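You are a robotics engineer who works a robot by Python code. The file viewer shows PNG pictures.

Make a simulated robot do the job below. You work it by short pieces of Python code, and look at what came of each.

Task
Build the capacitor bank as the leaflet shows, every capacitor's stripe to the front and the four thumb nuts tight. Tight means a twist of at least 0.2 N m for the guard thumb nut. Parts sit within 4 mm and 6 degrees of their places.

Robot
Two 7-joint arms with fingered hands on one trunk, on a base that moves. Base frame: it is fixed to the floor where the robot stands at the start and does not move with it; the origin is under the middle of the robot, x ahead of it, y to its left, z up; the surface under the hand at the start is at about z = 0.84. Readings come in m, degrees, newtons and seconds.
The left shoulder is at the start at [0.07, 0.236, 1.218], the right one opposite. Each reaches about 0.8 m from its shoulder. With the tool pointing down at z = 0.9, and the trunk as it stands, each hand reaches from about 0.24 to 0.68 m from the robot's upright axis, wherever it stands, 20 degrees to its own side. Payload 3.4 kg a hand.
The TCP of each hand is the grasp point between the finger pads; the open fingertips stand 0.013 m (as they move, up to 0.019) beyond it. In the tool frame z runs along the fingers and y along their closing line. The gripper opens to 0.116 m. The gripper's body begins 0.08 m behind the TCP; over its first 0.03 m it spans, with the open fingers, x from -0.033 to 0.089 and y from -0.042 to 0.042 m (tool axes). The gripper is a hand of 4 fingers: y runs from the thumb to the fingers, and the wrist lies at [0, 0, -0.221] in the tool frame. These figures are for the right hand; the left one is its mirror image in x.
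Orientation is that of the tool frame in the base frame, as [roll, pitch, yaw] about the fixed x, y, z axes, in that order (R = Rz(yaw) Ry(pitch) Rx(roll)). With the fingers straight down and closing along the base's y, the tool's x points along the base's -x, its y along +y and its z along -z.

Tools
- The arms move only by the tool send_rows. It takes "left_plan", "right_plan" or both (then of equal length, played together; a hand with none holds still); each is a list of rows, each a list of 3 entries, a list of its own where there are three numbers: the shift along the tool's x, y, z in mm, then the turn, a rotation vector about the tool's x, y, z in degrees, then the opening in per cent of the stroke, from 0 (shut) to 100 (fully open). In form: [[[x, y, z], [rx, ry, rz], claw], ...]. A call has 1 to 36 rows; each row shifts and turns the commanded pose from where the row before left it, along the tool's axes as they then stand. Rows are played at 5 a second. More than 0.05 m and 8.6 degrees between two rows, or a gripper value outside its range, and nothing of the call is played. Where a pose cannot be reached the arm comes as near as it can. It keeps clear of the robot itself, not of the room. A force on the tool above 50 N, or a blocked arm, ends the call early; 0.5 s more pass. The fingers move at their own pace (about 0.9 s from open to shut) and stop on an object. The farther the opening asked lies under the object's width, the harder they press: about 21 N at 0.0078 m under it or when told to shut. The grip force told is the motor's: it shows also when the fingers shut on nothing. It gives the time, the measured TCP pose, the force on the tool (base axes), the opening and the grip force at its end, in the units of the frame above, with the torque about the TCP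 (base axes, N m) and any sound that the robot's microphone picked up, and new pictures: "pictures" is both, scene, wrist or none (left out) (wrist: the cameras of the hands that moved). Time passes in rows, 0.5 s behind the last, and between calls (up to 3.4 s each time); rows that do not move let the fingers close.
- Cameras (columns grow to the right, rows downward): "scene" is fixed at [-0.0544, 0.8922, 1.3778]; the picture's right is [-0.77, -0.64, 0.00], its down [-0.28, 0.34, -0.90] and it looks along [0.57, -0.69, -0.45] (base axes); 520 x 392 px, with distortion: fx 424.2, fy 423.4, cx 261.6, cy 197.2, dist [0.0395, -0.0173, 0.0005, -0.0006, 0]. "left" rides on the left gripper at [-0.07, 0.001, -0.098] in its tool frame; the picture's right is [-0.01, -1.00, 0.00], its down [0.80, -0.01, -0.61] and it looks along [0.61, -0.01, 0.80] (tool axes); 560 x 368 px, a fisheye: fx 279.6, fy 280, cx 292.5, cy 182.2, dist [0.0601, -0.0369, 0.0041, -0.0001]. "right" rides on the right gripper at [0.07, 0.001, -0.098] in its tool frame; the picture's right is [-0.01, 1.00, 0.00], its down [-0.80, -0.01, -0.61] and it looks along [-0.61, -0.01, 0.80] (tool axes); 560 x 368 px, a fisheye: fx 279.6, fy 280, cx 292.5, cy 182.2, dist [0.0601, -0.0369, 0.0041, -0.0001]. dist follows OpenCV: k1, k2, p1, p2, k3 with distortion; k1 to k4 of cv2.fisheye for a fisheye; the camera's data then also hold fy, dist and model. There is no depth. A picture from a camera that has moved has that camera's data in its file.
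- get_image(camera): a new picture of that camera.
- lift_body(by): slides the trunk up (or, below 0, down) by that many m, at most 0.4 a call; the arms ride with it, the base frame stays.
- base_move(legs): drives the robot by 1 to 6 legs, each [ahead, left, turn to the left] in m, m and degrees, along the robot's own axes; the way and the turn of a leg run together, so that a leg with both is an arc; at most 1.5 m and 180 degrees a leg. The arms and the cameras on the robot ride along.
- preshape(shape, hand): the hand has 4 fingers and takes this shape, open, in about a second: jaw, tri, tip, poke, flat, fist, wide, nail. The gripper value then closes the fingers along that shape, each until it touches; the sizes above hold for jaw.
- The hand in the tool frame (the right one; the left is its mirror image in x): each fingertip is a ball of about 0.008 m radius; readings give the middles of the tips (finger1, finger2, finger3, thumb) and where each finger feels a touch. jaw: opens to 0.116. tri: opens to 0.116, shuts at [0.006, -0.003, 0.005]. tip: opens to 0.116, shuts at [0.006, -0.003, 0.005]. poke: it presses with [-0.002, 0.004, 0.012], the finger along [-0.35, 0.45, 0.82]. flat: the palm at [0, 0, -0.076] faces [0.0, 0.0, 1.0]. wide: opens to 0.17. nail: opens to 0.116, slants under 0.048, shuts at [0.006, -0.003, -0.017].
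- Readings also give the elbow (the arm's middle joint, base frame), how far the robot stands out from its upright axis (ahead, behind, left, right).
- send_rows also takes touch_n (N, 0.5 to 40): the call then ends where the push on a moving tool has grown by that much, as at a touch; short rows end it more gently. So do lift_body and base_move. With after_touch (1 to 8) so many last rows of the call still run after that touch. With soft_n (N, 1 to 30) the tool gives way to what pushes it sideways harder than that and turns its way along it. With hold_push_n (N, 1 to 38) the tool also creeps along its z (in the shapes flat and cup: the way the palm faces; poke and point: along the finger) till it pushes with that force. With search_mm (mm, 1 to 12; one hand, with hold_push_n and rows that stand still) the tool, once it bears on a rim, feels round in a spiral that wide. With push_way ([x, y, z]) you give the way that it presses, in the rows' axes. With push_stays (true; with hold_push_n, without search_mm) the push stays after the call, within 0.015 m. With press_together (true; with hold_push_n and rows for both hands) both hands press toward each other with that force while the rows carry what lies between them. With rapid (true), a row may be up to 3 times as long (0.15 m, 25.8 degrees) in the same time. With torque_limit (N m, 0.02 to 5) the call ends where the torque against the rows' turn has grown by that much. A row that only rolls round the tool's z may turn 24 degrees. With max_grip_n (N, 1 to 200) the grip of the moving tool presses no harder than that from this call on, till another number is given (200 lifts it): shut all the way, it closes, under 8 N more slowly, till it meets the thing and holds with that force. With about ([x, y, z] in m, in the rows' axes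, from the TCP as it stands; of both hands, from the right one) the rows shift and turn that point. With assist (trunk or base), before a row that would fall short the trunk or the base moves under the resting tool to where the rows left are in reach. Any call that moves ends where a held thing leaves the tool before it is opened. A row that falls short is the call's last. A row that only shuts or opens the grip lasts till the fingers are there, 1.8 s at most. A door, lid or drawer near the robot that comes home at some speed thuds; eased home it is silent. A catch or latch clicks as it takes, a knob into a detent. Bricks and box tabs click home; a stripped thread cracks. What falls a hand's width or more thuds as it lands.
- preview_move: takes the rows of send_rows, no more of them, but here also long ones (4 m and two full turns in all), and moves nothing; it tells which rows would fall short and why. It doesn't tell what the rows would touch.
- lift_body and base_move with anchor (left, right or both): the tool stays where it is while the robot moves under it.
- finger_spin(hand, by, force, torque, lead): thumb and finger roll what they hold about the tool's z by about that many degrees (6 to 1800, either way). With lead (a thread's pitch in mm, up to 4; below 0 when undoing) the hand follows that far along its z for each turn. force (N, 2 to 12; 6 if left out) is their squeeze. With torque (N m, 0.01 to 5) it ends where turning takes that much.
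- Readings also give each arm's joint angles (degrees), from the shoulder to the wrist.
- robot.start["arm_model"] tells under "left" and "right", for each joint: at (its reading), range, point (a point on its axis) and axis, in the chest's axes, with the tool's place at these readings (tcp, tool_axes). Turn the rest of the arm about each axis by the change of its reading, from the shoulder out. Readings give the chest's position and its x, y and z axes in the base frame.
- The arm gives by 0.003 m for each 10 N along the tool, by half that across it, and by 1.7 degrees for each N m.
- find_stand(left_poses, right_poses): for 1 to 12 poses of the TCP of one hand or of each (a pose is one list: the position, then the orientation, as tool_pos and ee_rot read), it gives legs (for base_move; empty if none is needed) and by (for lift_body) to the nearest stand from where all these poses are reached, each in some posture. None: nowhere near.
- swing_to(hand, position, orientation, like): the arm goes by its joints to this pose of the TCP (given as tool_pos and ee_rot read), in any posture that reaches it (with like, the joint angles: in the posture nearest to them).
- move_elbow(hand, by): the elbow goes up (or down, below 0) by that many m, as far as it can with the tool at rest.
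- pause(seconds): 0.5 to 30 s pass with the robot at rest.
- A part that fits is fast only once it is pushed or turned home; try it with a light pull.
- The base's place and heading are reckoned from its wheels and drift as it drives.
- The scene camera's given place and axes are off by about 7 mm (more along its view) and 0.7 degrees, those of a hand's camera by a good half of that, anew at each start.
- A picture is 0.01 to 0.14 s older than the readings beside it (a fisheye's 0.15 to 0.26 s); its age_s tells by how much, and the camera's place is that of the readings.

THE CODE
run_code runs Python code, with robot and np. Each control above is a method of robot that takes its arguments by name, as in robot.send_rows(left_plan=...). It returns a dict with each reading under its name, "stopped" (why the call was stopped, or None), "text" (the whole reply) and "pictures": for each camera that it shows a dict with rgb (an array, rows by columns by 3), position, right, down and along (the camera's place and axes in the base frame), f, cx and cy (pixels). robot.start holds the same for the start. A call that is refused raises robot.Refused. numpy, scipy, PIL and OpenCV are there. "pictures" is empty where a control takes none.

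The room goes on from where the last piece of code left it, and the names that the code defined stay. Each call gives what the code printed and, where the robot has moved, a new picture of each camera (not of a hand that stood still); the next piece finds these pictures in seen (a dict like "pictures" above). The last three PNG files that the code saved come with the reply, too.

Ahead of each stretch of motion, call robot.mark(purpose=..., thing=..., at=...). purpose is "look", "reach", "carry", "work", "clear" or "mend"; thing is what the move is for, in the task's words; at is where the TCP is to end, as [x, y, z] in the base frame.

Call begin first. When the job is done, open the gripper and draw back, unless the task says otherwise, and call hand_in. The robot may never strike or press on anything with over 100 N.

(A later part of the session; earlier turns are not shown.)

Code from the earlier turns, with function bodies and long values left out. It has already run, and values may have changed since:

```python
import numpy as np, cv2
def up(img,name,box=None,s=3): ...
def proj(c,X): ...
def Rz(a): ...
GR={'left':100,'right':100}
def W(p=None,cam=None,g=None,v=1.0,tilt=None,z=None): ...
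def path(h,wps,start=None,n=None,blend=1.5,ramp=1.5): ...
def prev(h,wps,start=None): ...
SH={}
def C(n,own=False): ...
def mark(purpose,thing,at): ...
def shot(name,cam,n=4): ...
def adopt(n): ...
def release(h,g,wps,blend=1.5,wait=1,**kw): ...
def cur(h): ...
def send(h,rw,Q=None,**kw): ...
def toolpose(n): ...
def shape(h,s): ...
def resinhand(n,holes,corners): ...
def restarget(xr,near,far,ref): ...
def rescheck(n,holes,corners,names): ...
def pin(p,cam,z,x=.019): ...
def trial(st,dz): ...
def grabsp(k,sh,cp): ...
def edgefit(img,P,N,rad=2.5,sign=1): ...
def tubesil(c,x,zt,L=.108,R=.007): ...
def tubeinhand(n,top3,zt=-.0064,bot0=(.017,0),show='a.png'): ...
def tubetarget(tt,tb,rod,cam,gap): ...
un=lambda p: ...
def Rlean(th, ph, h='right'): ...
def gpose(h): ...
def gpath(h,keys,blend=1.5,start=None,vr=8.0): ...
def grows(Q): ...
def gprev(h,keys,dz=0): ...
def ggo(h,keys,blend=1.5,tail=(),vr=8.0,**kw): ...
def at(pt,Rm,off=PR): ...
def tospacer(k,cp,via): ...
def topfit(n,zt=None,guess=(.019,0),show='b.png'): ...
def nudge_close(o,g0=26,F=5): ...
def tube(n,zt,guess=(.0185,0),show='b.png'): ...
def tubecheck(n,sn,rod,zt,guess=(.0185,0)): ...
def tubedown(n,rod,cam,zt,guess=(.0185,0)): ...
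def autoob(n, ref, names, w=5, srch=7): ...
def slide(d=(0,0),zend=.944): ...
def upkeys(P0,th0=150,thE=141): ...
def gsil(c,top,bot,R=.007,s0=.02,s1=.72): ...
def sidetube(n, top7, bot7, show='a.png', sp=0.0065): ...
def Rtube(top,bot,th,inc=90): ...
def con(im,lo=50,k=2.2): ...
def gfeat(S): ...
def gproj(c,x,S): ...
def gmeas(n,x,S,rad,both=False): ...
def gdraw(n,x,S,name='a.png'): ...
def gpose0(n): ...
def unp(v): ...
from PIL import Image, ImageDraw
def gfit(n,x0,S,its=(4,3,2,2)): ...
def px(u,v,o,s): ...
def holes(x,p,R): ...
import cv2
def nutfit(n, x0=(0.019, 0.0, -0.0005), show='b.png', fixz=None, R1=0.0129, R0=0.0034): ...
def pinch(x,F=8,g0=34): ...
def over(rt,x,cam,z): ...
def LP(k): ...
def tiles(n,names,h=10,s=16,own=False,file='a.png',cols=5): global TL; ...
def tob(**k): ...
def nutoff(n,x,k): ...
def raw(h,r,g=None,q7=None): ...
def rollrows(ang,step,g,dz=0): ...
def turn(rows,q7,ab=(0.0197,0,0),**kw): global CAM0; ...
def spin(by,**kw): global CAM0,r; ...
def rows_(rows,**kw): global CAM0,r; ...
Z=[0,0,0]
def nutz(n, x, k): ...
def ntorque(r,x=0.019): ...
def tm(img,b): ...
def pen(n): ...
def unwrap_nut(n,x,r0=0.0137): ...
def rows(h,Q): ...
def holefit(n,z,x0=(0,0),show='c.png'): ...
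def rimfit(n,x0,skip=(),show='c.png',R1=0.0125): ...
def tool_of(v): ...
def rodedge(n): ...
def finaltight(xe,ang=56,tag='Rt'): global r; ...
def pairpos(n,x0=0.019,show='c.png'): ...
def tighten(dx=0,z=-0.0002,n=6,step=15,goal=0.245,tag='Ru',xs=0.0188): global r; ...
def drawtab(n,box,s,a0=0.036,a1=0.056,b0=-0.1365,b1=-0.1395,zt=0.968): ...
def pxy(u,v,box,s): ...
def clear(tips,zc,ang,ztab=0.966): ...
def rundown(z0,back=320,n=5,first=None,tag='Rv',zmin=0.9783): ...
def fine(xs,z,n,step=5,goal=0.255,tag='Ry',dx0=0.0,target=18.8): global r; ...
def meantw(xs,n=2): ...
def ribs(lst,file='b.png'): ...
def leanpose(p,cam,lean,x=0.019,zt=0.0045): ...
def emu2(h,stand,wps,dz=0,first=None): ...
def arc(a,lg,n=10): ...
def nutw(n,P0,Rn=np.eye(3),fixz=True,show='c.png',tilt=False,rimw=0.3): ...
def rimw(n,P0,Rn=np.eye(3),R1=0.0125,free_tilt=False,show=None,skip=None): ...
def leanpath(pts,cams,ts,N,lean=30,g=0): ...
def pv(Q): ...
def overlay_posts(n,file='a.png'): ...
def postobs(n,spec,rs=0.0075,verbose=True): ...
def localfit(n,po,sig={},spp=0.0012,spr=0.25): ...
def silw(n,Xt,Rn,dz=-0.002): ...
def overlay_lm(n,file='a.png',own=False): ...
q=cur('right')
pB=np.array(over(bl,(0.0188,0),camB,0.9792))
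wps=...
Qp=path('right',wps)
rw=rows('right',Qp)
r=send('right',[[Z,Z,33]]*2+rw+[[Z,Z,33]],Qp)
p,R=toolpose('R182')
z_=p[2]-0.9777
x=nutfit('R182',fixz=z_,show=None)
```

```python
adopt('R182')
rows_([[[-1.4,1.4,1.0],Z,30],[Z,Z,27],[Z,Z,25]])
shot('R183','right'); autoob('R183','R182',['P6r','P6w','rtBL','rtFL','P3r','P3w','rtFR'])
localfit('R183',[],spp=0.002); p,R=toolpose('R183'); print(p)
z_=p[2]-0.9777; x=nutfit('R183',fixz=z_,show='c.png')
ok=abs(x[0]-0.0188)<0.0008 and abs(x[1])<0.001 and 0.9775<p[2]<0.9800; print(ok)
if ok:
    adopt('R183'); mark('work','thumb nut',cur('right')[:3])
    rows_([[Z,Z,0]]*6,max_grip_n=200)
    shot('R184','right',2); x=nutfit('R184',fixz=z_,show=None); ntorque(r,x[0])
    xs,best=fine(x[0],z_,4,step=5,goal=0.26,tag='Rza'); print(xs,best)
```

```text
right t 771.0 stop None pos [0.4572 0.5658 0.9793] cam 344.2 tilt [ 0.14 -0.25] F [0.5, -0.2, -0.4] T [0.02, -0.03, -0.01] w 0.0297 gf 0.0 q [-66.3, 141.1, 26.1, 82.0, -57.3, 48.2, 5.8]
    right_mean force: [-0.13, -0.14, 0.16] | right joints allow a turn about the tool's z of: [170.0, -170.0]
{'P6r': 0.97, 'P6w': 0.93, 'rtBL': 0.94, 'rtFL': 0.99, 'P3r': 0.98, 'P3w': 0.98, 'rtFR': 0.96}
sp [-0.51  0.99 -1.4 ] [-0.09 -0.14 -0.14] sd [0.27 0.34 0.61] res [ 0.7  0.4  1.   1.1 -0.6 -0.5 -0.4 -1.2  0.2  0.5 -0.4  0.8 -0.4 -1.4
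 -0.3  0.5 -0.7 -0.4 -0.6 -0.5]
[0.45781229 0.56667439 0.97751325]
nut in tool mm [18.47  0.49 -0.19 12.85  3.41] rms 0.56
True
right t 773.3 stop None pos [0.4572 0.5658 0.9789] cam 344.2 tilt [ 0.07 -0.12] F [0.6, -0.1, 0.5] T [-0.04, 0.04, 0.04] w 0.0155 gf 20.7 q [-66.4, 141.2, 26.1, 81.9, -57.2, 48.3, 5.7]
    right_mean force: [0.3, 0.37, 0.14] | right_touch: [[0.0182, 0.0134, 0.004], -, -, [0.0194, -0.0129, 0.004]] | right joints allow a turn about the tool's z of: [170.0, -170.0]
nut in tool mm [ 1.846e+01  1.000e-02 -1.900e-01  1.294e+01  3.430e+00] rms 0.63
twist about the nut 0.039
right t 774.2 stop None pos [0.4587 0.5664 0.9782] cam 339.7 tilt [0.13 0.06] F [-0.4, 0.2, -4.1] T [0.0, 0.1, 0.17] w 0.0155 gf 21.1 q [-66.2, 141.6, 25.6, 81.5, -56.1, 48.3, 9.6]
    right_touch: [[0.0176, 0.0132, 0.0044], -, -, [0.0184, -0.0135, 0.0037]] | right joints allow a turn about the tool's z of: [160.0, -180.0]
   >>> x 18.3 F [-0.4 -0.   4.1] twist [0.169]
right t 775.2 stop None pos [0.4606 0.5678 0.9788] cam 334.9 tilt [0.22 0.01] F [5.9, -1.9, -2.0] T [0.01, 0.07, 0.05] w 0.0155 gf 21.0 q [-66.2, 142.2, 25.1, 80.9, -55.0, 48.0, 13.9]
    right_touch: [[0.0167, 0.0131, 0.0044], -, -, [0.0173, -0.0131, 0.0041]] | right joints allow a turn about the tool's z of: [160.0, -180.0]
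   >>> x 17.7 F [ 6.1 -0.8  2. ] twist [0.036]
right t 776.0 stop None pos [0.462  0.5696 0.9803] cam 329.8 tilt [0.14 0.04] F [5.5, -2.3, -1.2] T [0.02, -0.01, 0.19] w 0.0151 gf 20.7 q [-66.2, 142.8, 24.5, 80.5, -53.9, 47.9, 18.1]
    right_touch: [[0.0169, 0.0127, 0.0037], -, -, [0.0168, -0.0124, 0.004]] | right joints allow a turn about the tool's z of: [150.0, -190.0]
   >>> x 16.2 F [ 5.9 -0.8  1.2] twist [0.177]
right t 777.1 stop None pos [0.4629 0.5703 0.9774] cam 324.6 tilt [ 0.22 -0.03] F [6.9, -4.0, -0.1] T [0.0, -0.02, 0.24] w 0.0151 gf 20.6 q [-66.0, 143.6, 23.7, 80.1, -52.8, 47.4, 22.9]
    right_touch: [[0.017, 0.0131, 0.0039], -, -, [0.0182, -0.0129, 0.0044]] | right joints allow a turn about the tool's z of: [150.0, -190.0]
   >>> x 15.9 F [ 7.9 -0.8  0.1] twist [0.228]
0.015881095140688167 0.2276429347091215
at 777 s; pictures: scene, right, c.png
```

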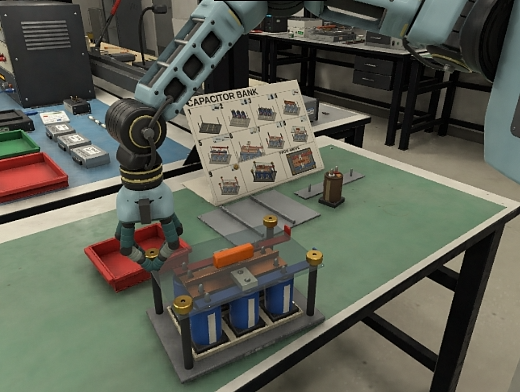

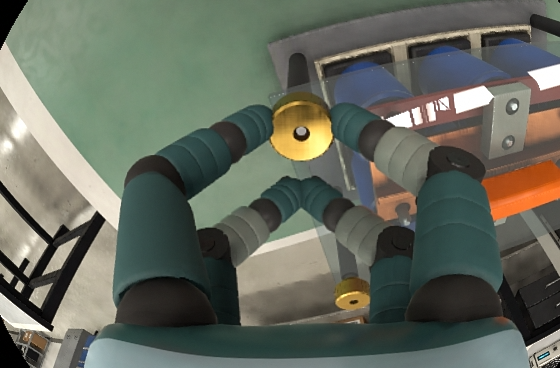

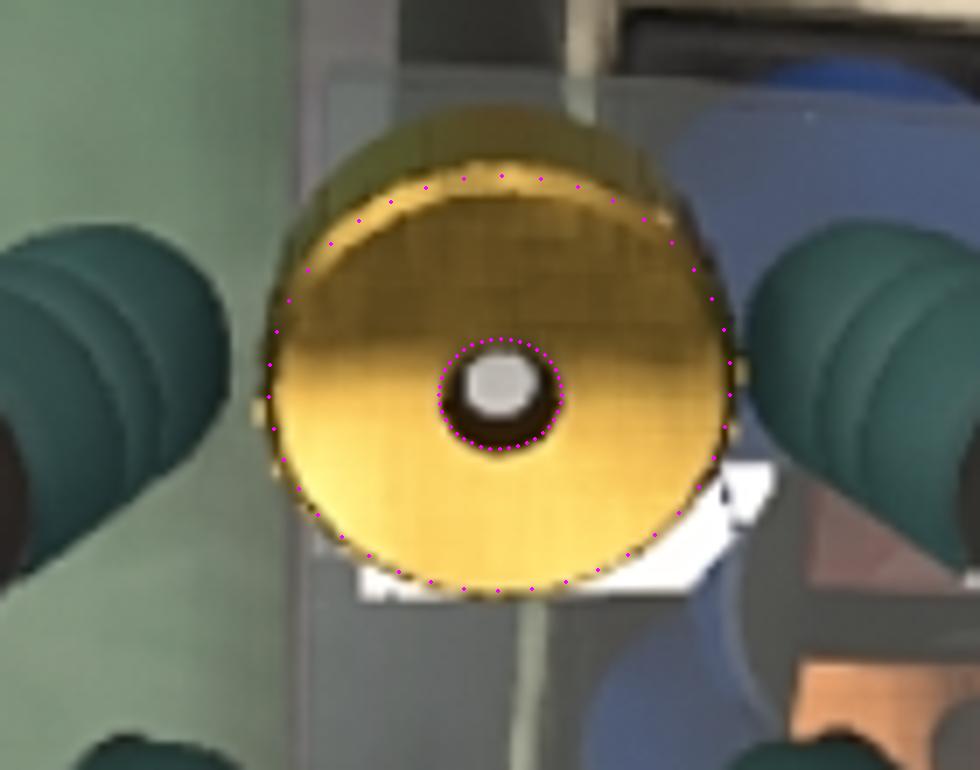

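```python
ribs([('R182',0.002),('R183',0.0),('R184',0.0),('Rza0',0.0),('Rza1',0.0),('Rza2',0.001),('Rza3',0.001),('R135',0.0)])
ims=[]
for n in ('R182','R183','R184','Rza0','Rza1','Rza2','Rza3','R135'):
    im=Image.fromarray(C(n)['rgb'][80:170,255:355]).resize((400,360),Image.BICUBIC); ImageDraw.Draw(im).text((3,3),n,fill='yellow'); ims.append(np.array(im))
Image.fromarray(np.vstack([np.hstack(ims[:4]),np.hstack(ims[4:])])).save('a.png')
```

```text
at 777 s; pictures: b.png, a.png
```

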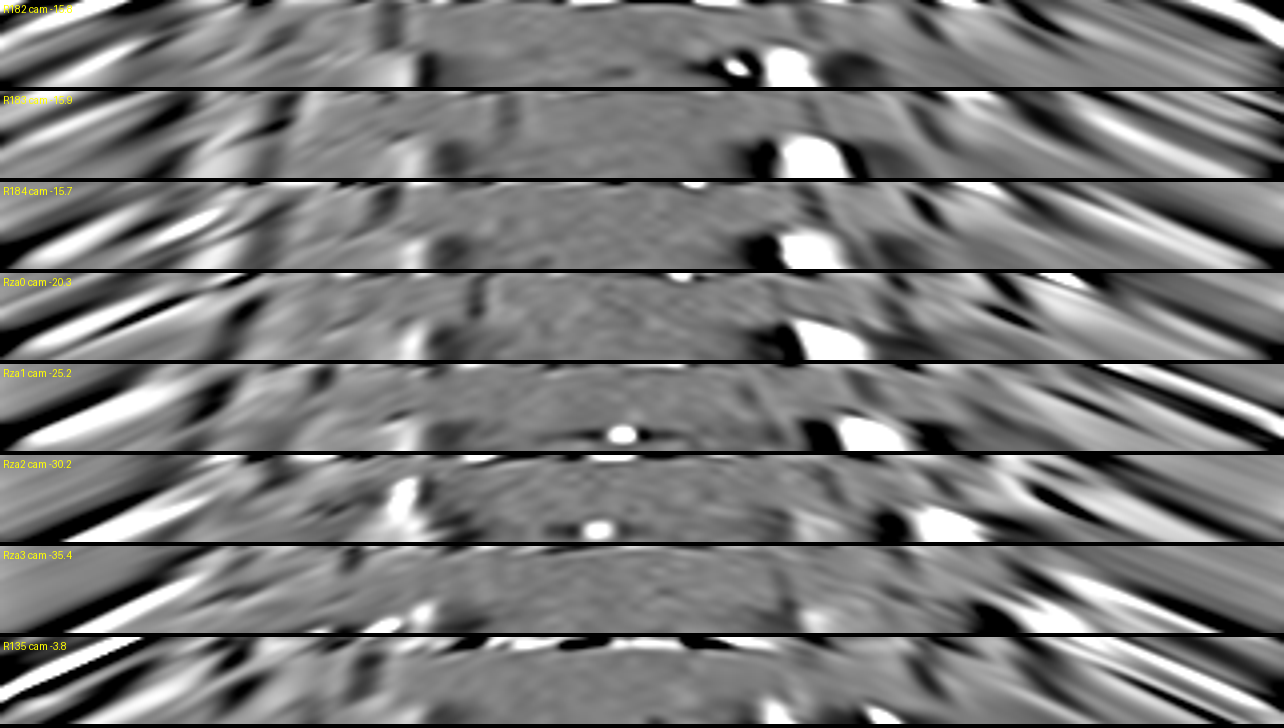

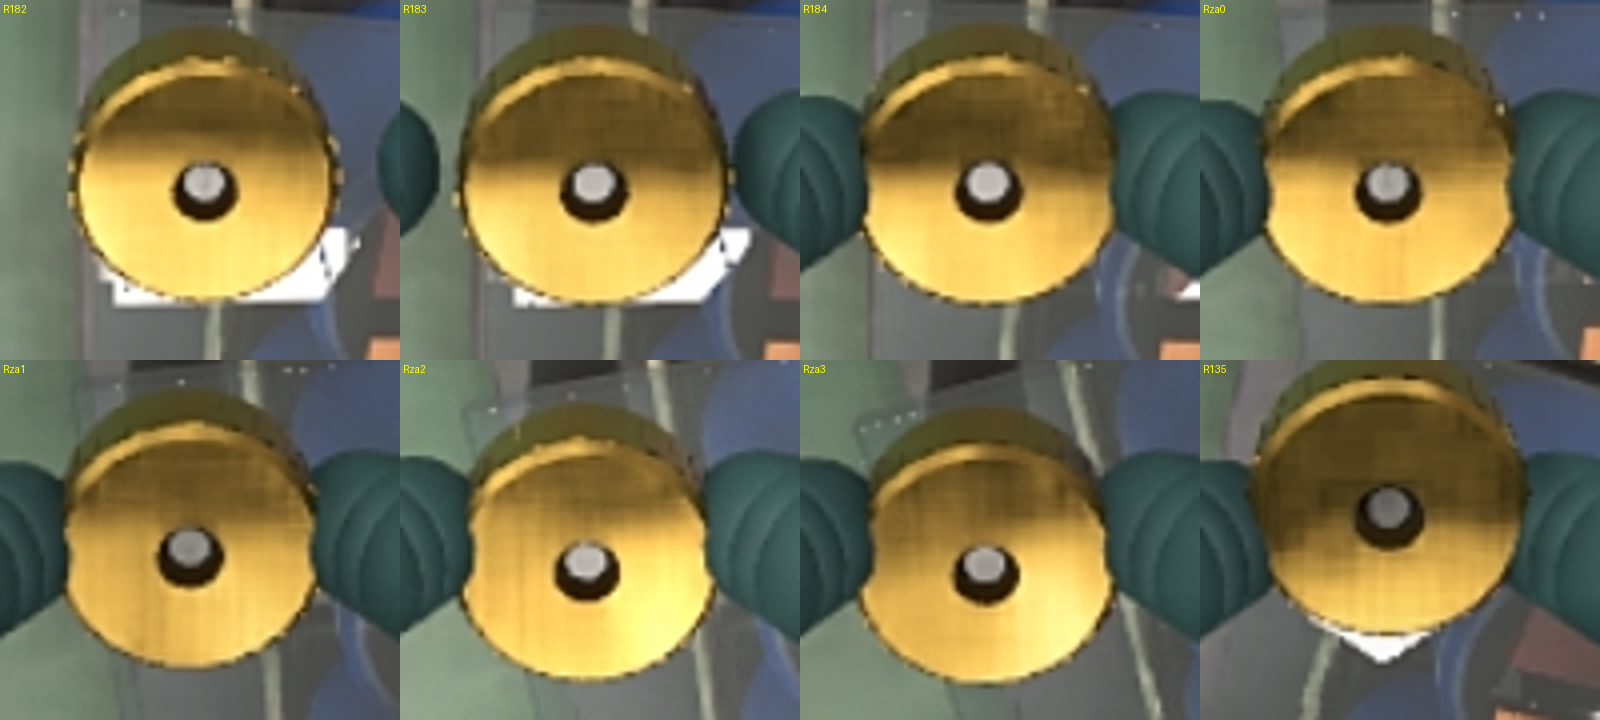

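```python
m=meantw(xs,3); print(np.round(m,3),np.mean(m))
```

```text
[0.228 0.19  0.193 0.172] 0.19552549725457297
at 779 s; pictures: scene
```

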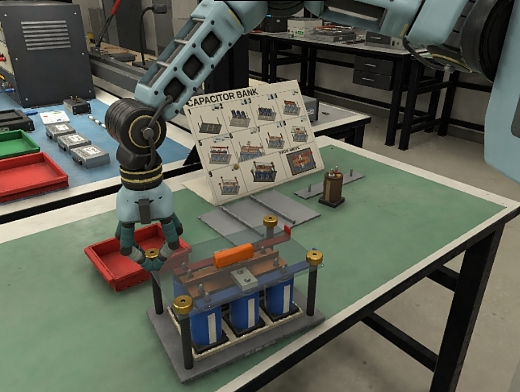

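```python
q=cur('right'); pF=[0.47,0.24,1.12]
mark('clear','thumb nut',pF)
wps=[W(z=1.003,v=0.5,tilt=(0,0),g=36),W(p=[q[0],q[1]-0.06,1.07],cam=q[3]-8,g=70),W(p=pF,cam=295,g=100)]
GR['right']=34; prev('right',wps)
r=release('right',34,wps,wait=2)
shot('R185','right',6); shot('S119','scene',6)
up(C('R185')['rgb'],'b.png',s=3); up(C('S119')['rgb'],'a.png',box=(120,180,350,392),s=6)
print(r['text'])
```

```text
11 rows: every row is in reach
right fingertips at the last pose, as now bent (base frame): [[0.457, 0.215, 1.118], [0.453, 0.255, 1.119], [0.462, 0.259, 1.119], [0.489, 0.23, 1.118]]
   !! reading off the plan by [-4.7  2.8  2.6]
right t 783.8 stop None pos [0.4653 0.2428 1.1226] cam 295.0 tilt [ 0.04 -0.08] F [-0.2, -0.9, 0.0] T [0.02, -0.02, 0.01] w 0.1159 gf 0.0 q [31.6, 138.4, -58.3, 124.4, -61.3, 57.9, 25.4]
    right joints allow a turn about the tool's z of: [150.0, -200.0]
t: 783.8
left_tool_pos: [-0.3278, 0.648, 0.8019]
left_ee_rot: [-179.8, 0.1, -48.8]
left_ft_force: [1.0, -0.1, 0.1]
left_wrist_torque: [0.0, -0.02, -0.01]
left_grip_width: 0.0474
left_grip_force: 0.0
left_shape: jaw
left_fingertips: [[-0.0187, 0.0305, 0.0041], [0.0194, 0.0315, 0.0033], [0.0195, -0.031, 0.0037], [-0.0195, -0.0314, 0.0039]]
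left_joint angles: [-49.3, 40.3, 8.5, 114.8, -144.4, 65.2, -8.1]
left_elbow: [-0.4902, 0.4354, 1.1739]
right_tool_pos: [0.4651, 0.2399, 1.1226]
right_ee_rot: [-179.7, 0.0, -65.4]
right_ft_force: [-0.2, -0.9, 0.0]
right_wrist_torque: [0.02, -0.02, 0.01]
right_grip_width: 0.1159
right_grip_force: 0.0
right_shape: tip
right_fingertips: [[0.0185, 0.0657, 0.0047], [-0.0195, 0.0661, 0.0045], [-0.0187, -0.0662, 0.0052], [0.0171, -0.0658, 0.0051]]
right_joint angles: [31.6, 138.4, -58.3, 124.4, -61.3, 57.9, 25.4]
right_elbow: [0.274, 0.053, 1.4948]
right joints allow a turn about the tool's z of: [150.0, -200.0]
trunk travel left (down, up): [-0.832, 0.108]
robot x, y, heading: [-0.0963, 0.2866, 59.8]
stands out: [0.319, 0.263, 0.485, 0.592]
chest position: [-0.0957, 0.2859, 1.3257]
chest axes: [[0.5, 0.866, -0.0003], [-0.866, 0.5, 0.0003], [0.0004, 0.0001, 1.0]]
at 784 s; pictures: scene, right, b.png, a.png
```

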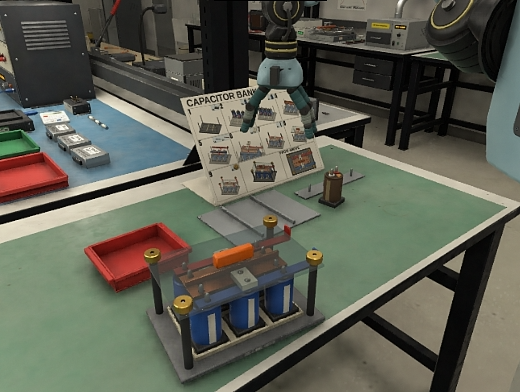

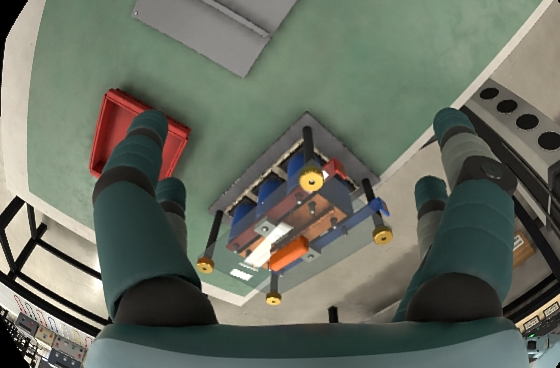

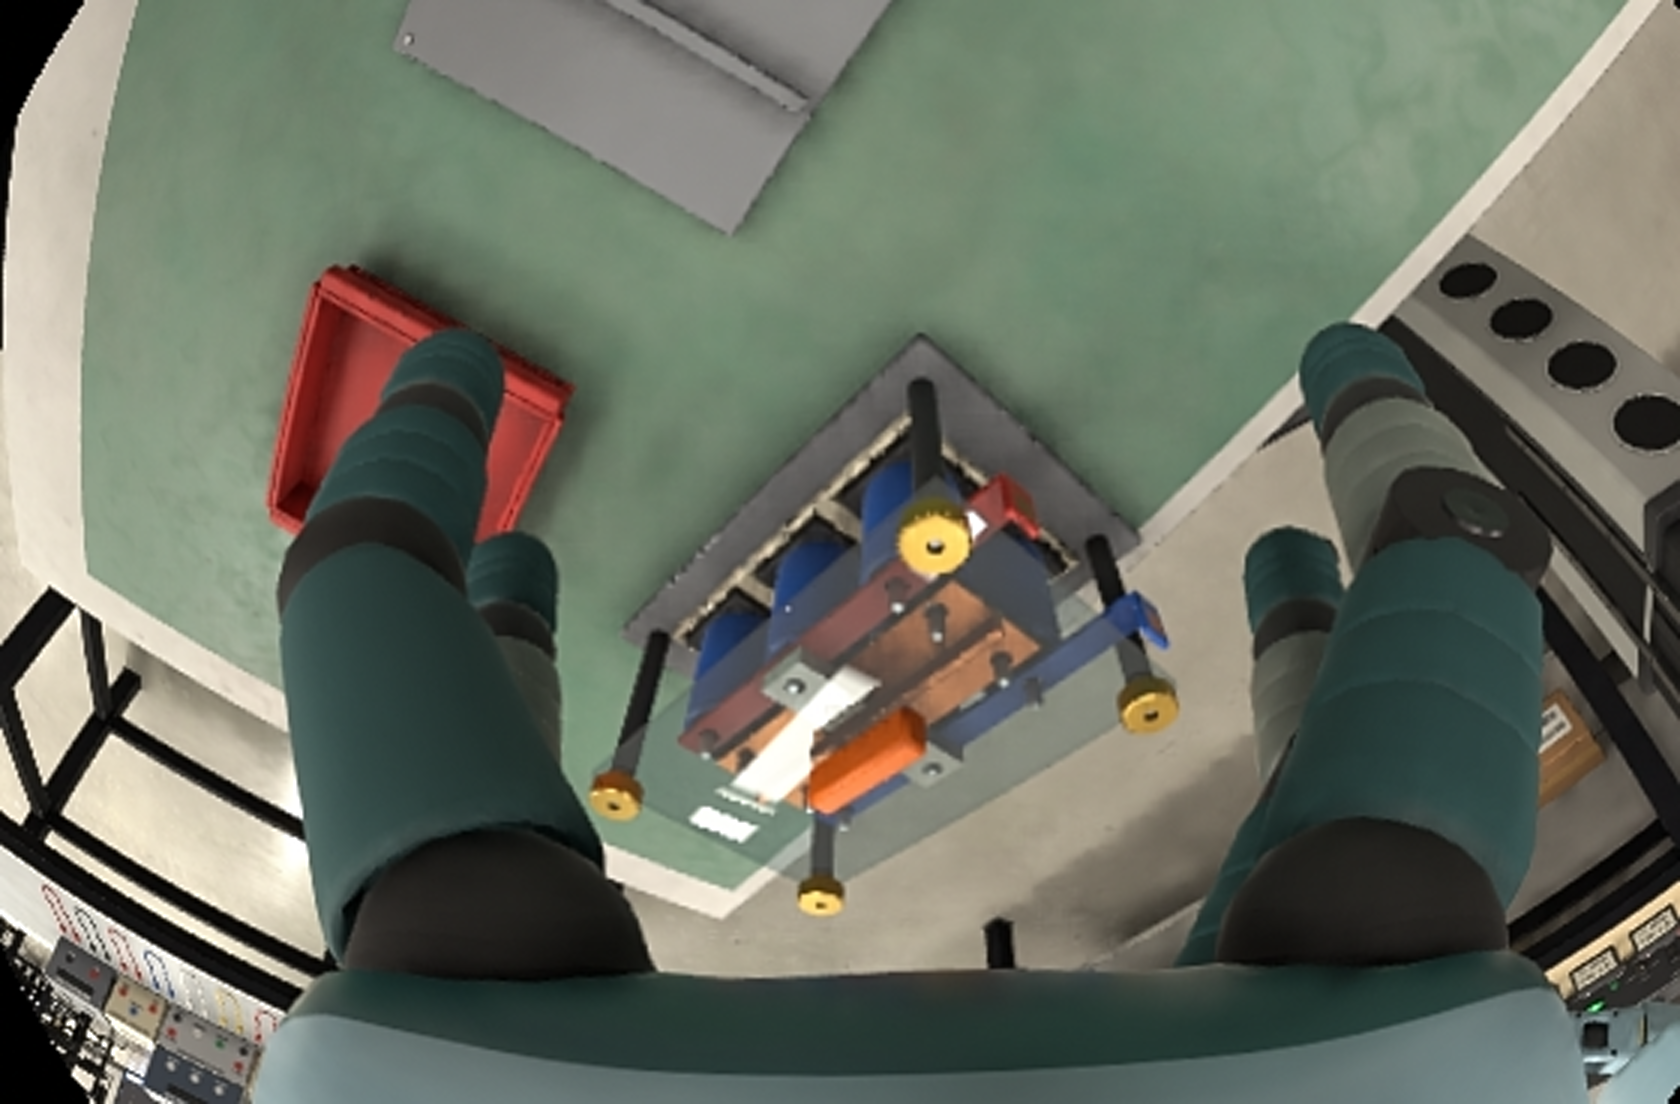

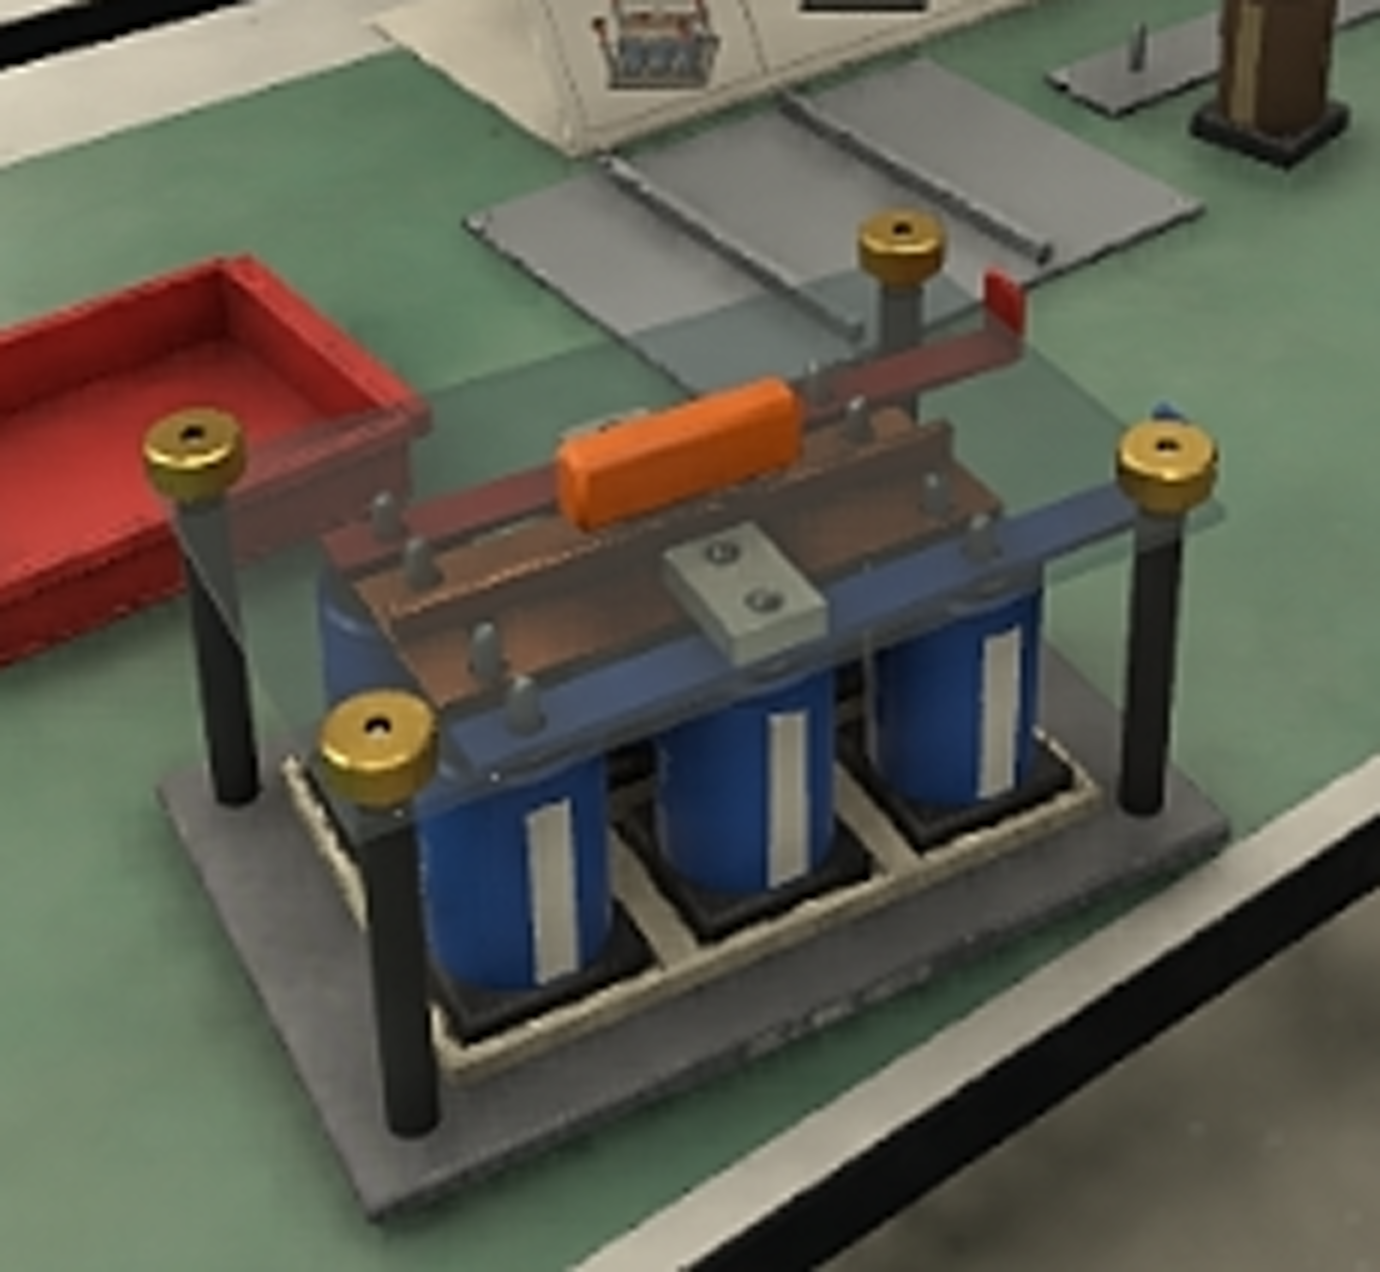

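```python
s0=robot.start['pictures']['scene']['rgb']; s1=C('S119')['rgb']
Image.fromarray(np.hstack([cv2.resize(s0,None,fx=1.7,fy=1.7,interpolation=cv2.INTER_CUBIC),cv2.resize(s1,None,fx=1.7,fy=1.7,interpolation=cv2.INTER_CUBIC)])).save('a.png')
# best stored hand picture of the leaflet
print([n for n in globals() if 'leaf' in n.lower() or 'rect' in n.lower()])
import os; print(sorted(f for f in os.listdir('.') if f.endswith('.png')))
Lc=np.array([0.78,0.0,0.98]); sc=[]
for n,c in SH.items():
    if c['cam']=='scene': continue
    c=C(n); d=Lc-c['position']; u=proj(c,Lc)
    if d@c['along']>0 and 60<u[0]<500 and 30<u[1]<300: sc.append((round(float(np.linalg.norm(d)),3),n,u.round(0).tolist()))
print(sorted(sc)[:15])
```

```text
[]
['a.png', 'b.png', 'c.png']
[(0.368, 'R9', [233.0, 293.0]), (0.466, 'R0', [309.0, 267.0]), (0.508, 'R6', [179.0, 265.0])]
at 784 s; pictures: a.png
```

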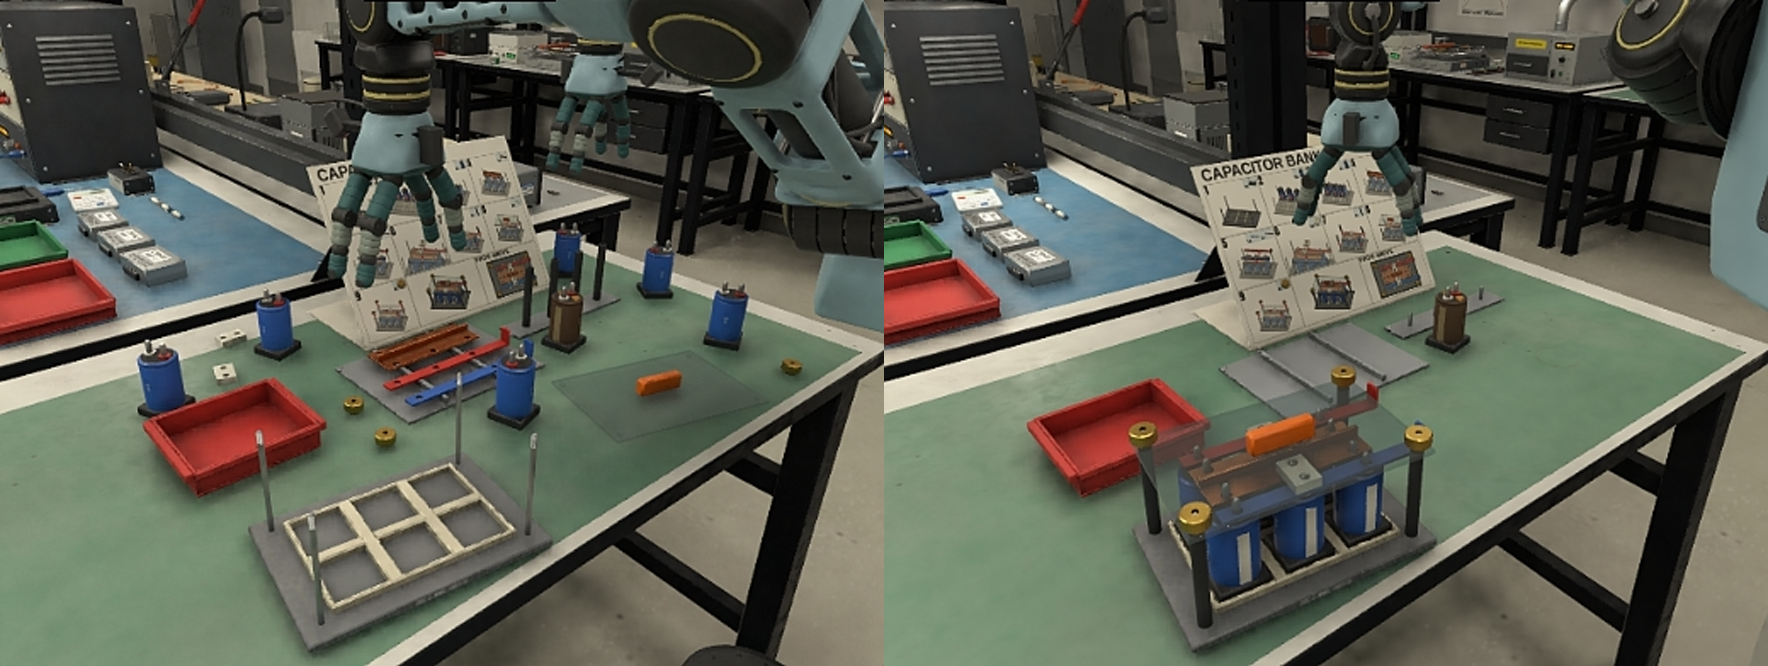

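```python
ims=[]
for n in ('R0','R1','R2','R3','R6','R9'):
    if n in SH:
        im=Image.fromarray(C(n)['rgb'][::-1,::-1].copy()); ImageDraw.Draw(im).text((3,3),n,fill='yellow'); ims.append(np.array(im))
while len(ims)%3: ims.append(np.zeros_like(ims[0]))
Image.fromarray(np.vstack([np.hstack(ims[i:i+3]) for i in range(0,len(ims),3)])).save('a.png')
up(C('S119')['rgb'],'b.png',box=(175,80,330,210),s=8)
```

```text
at 784 s; pictures: a.png, b.png
```

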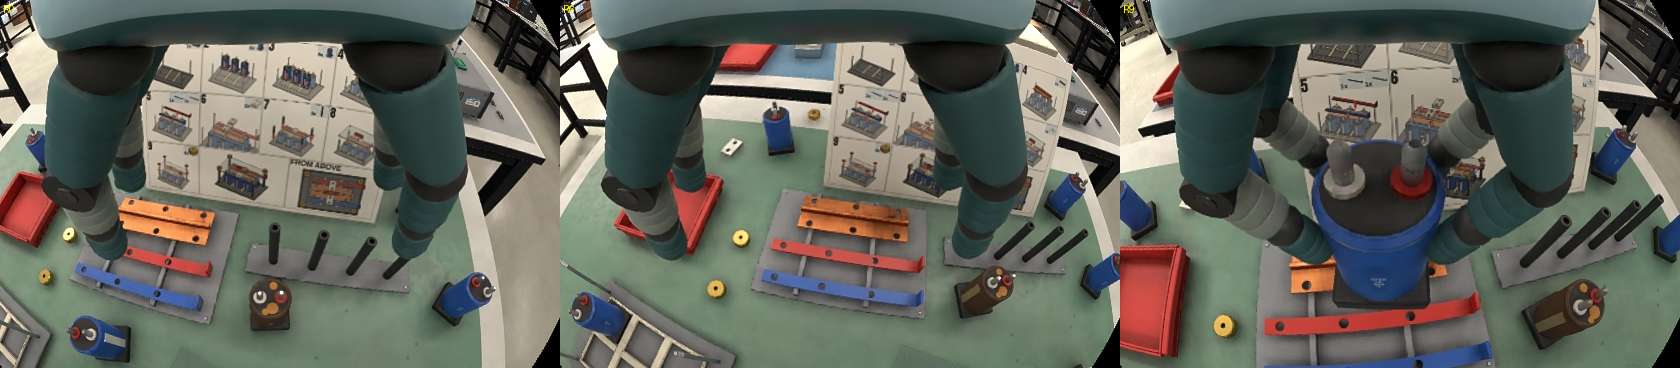

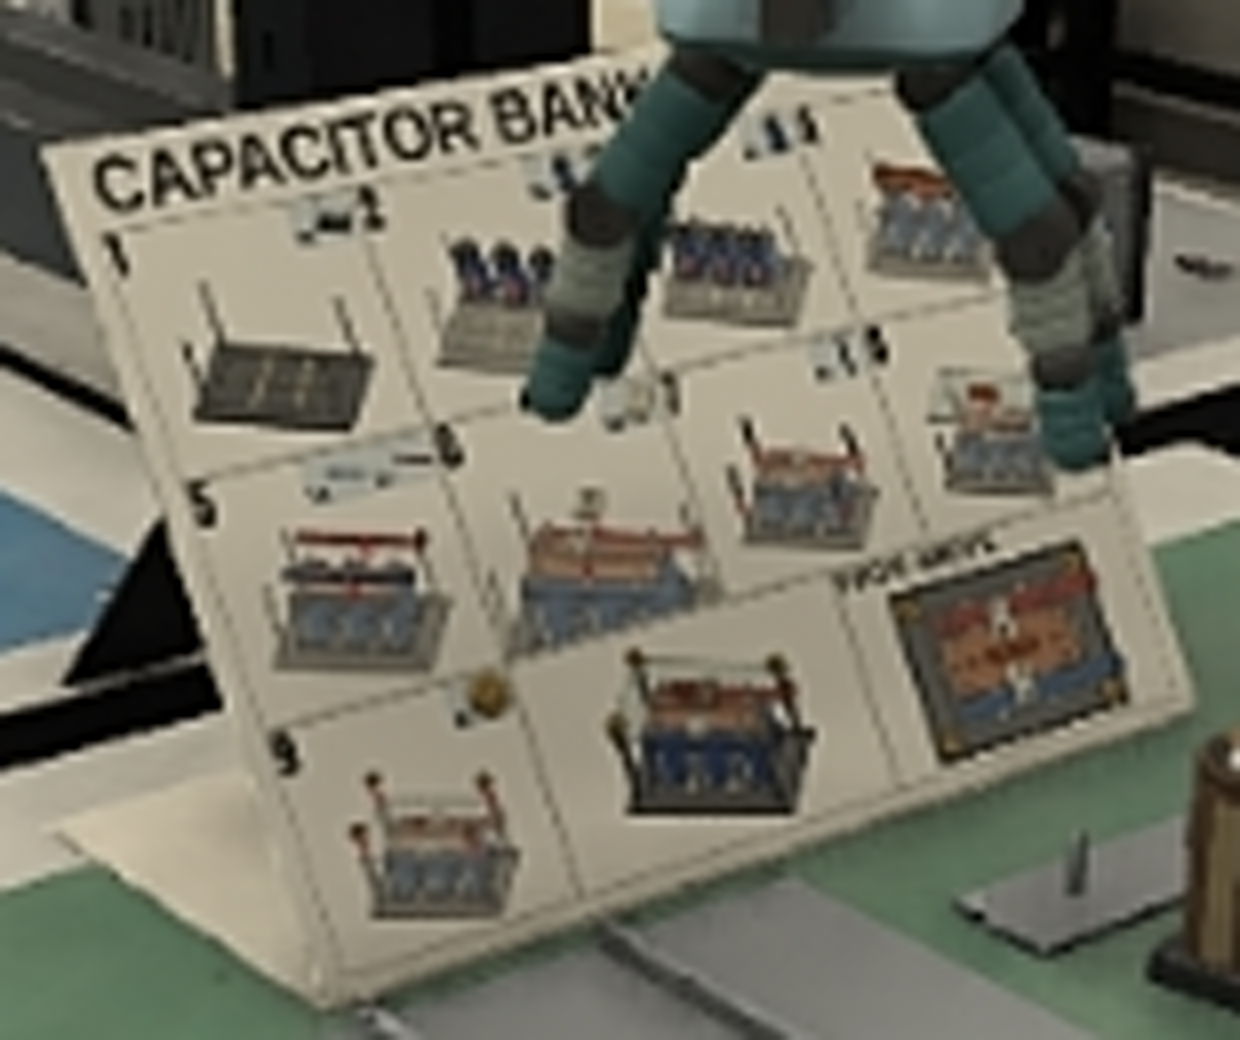

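Request:
hand_in()

```text
Handed in.
```

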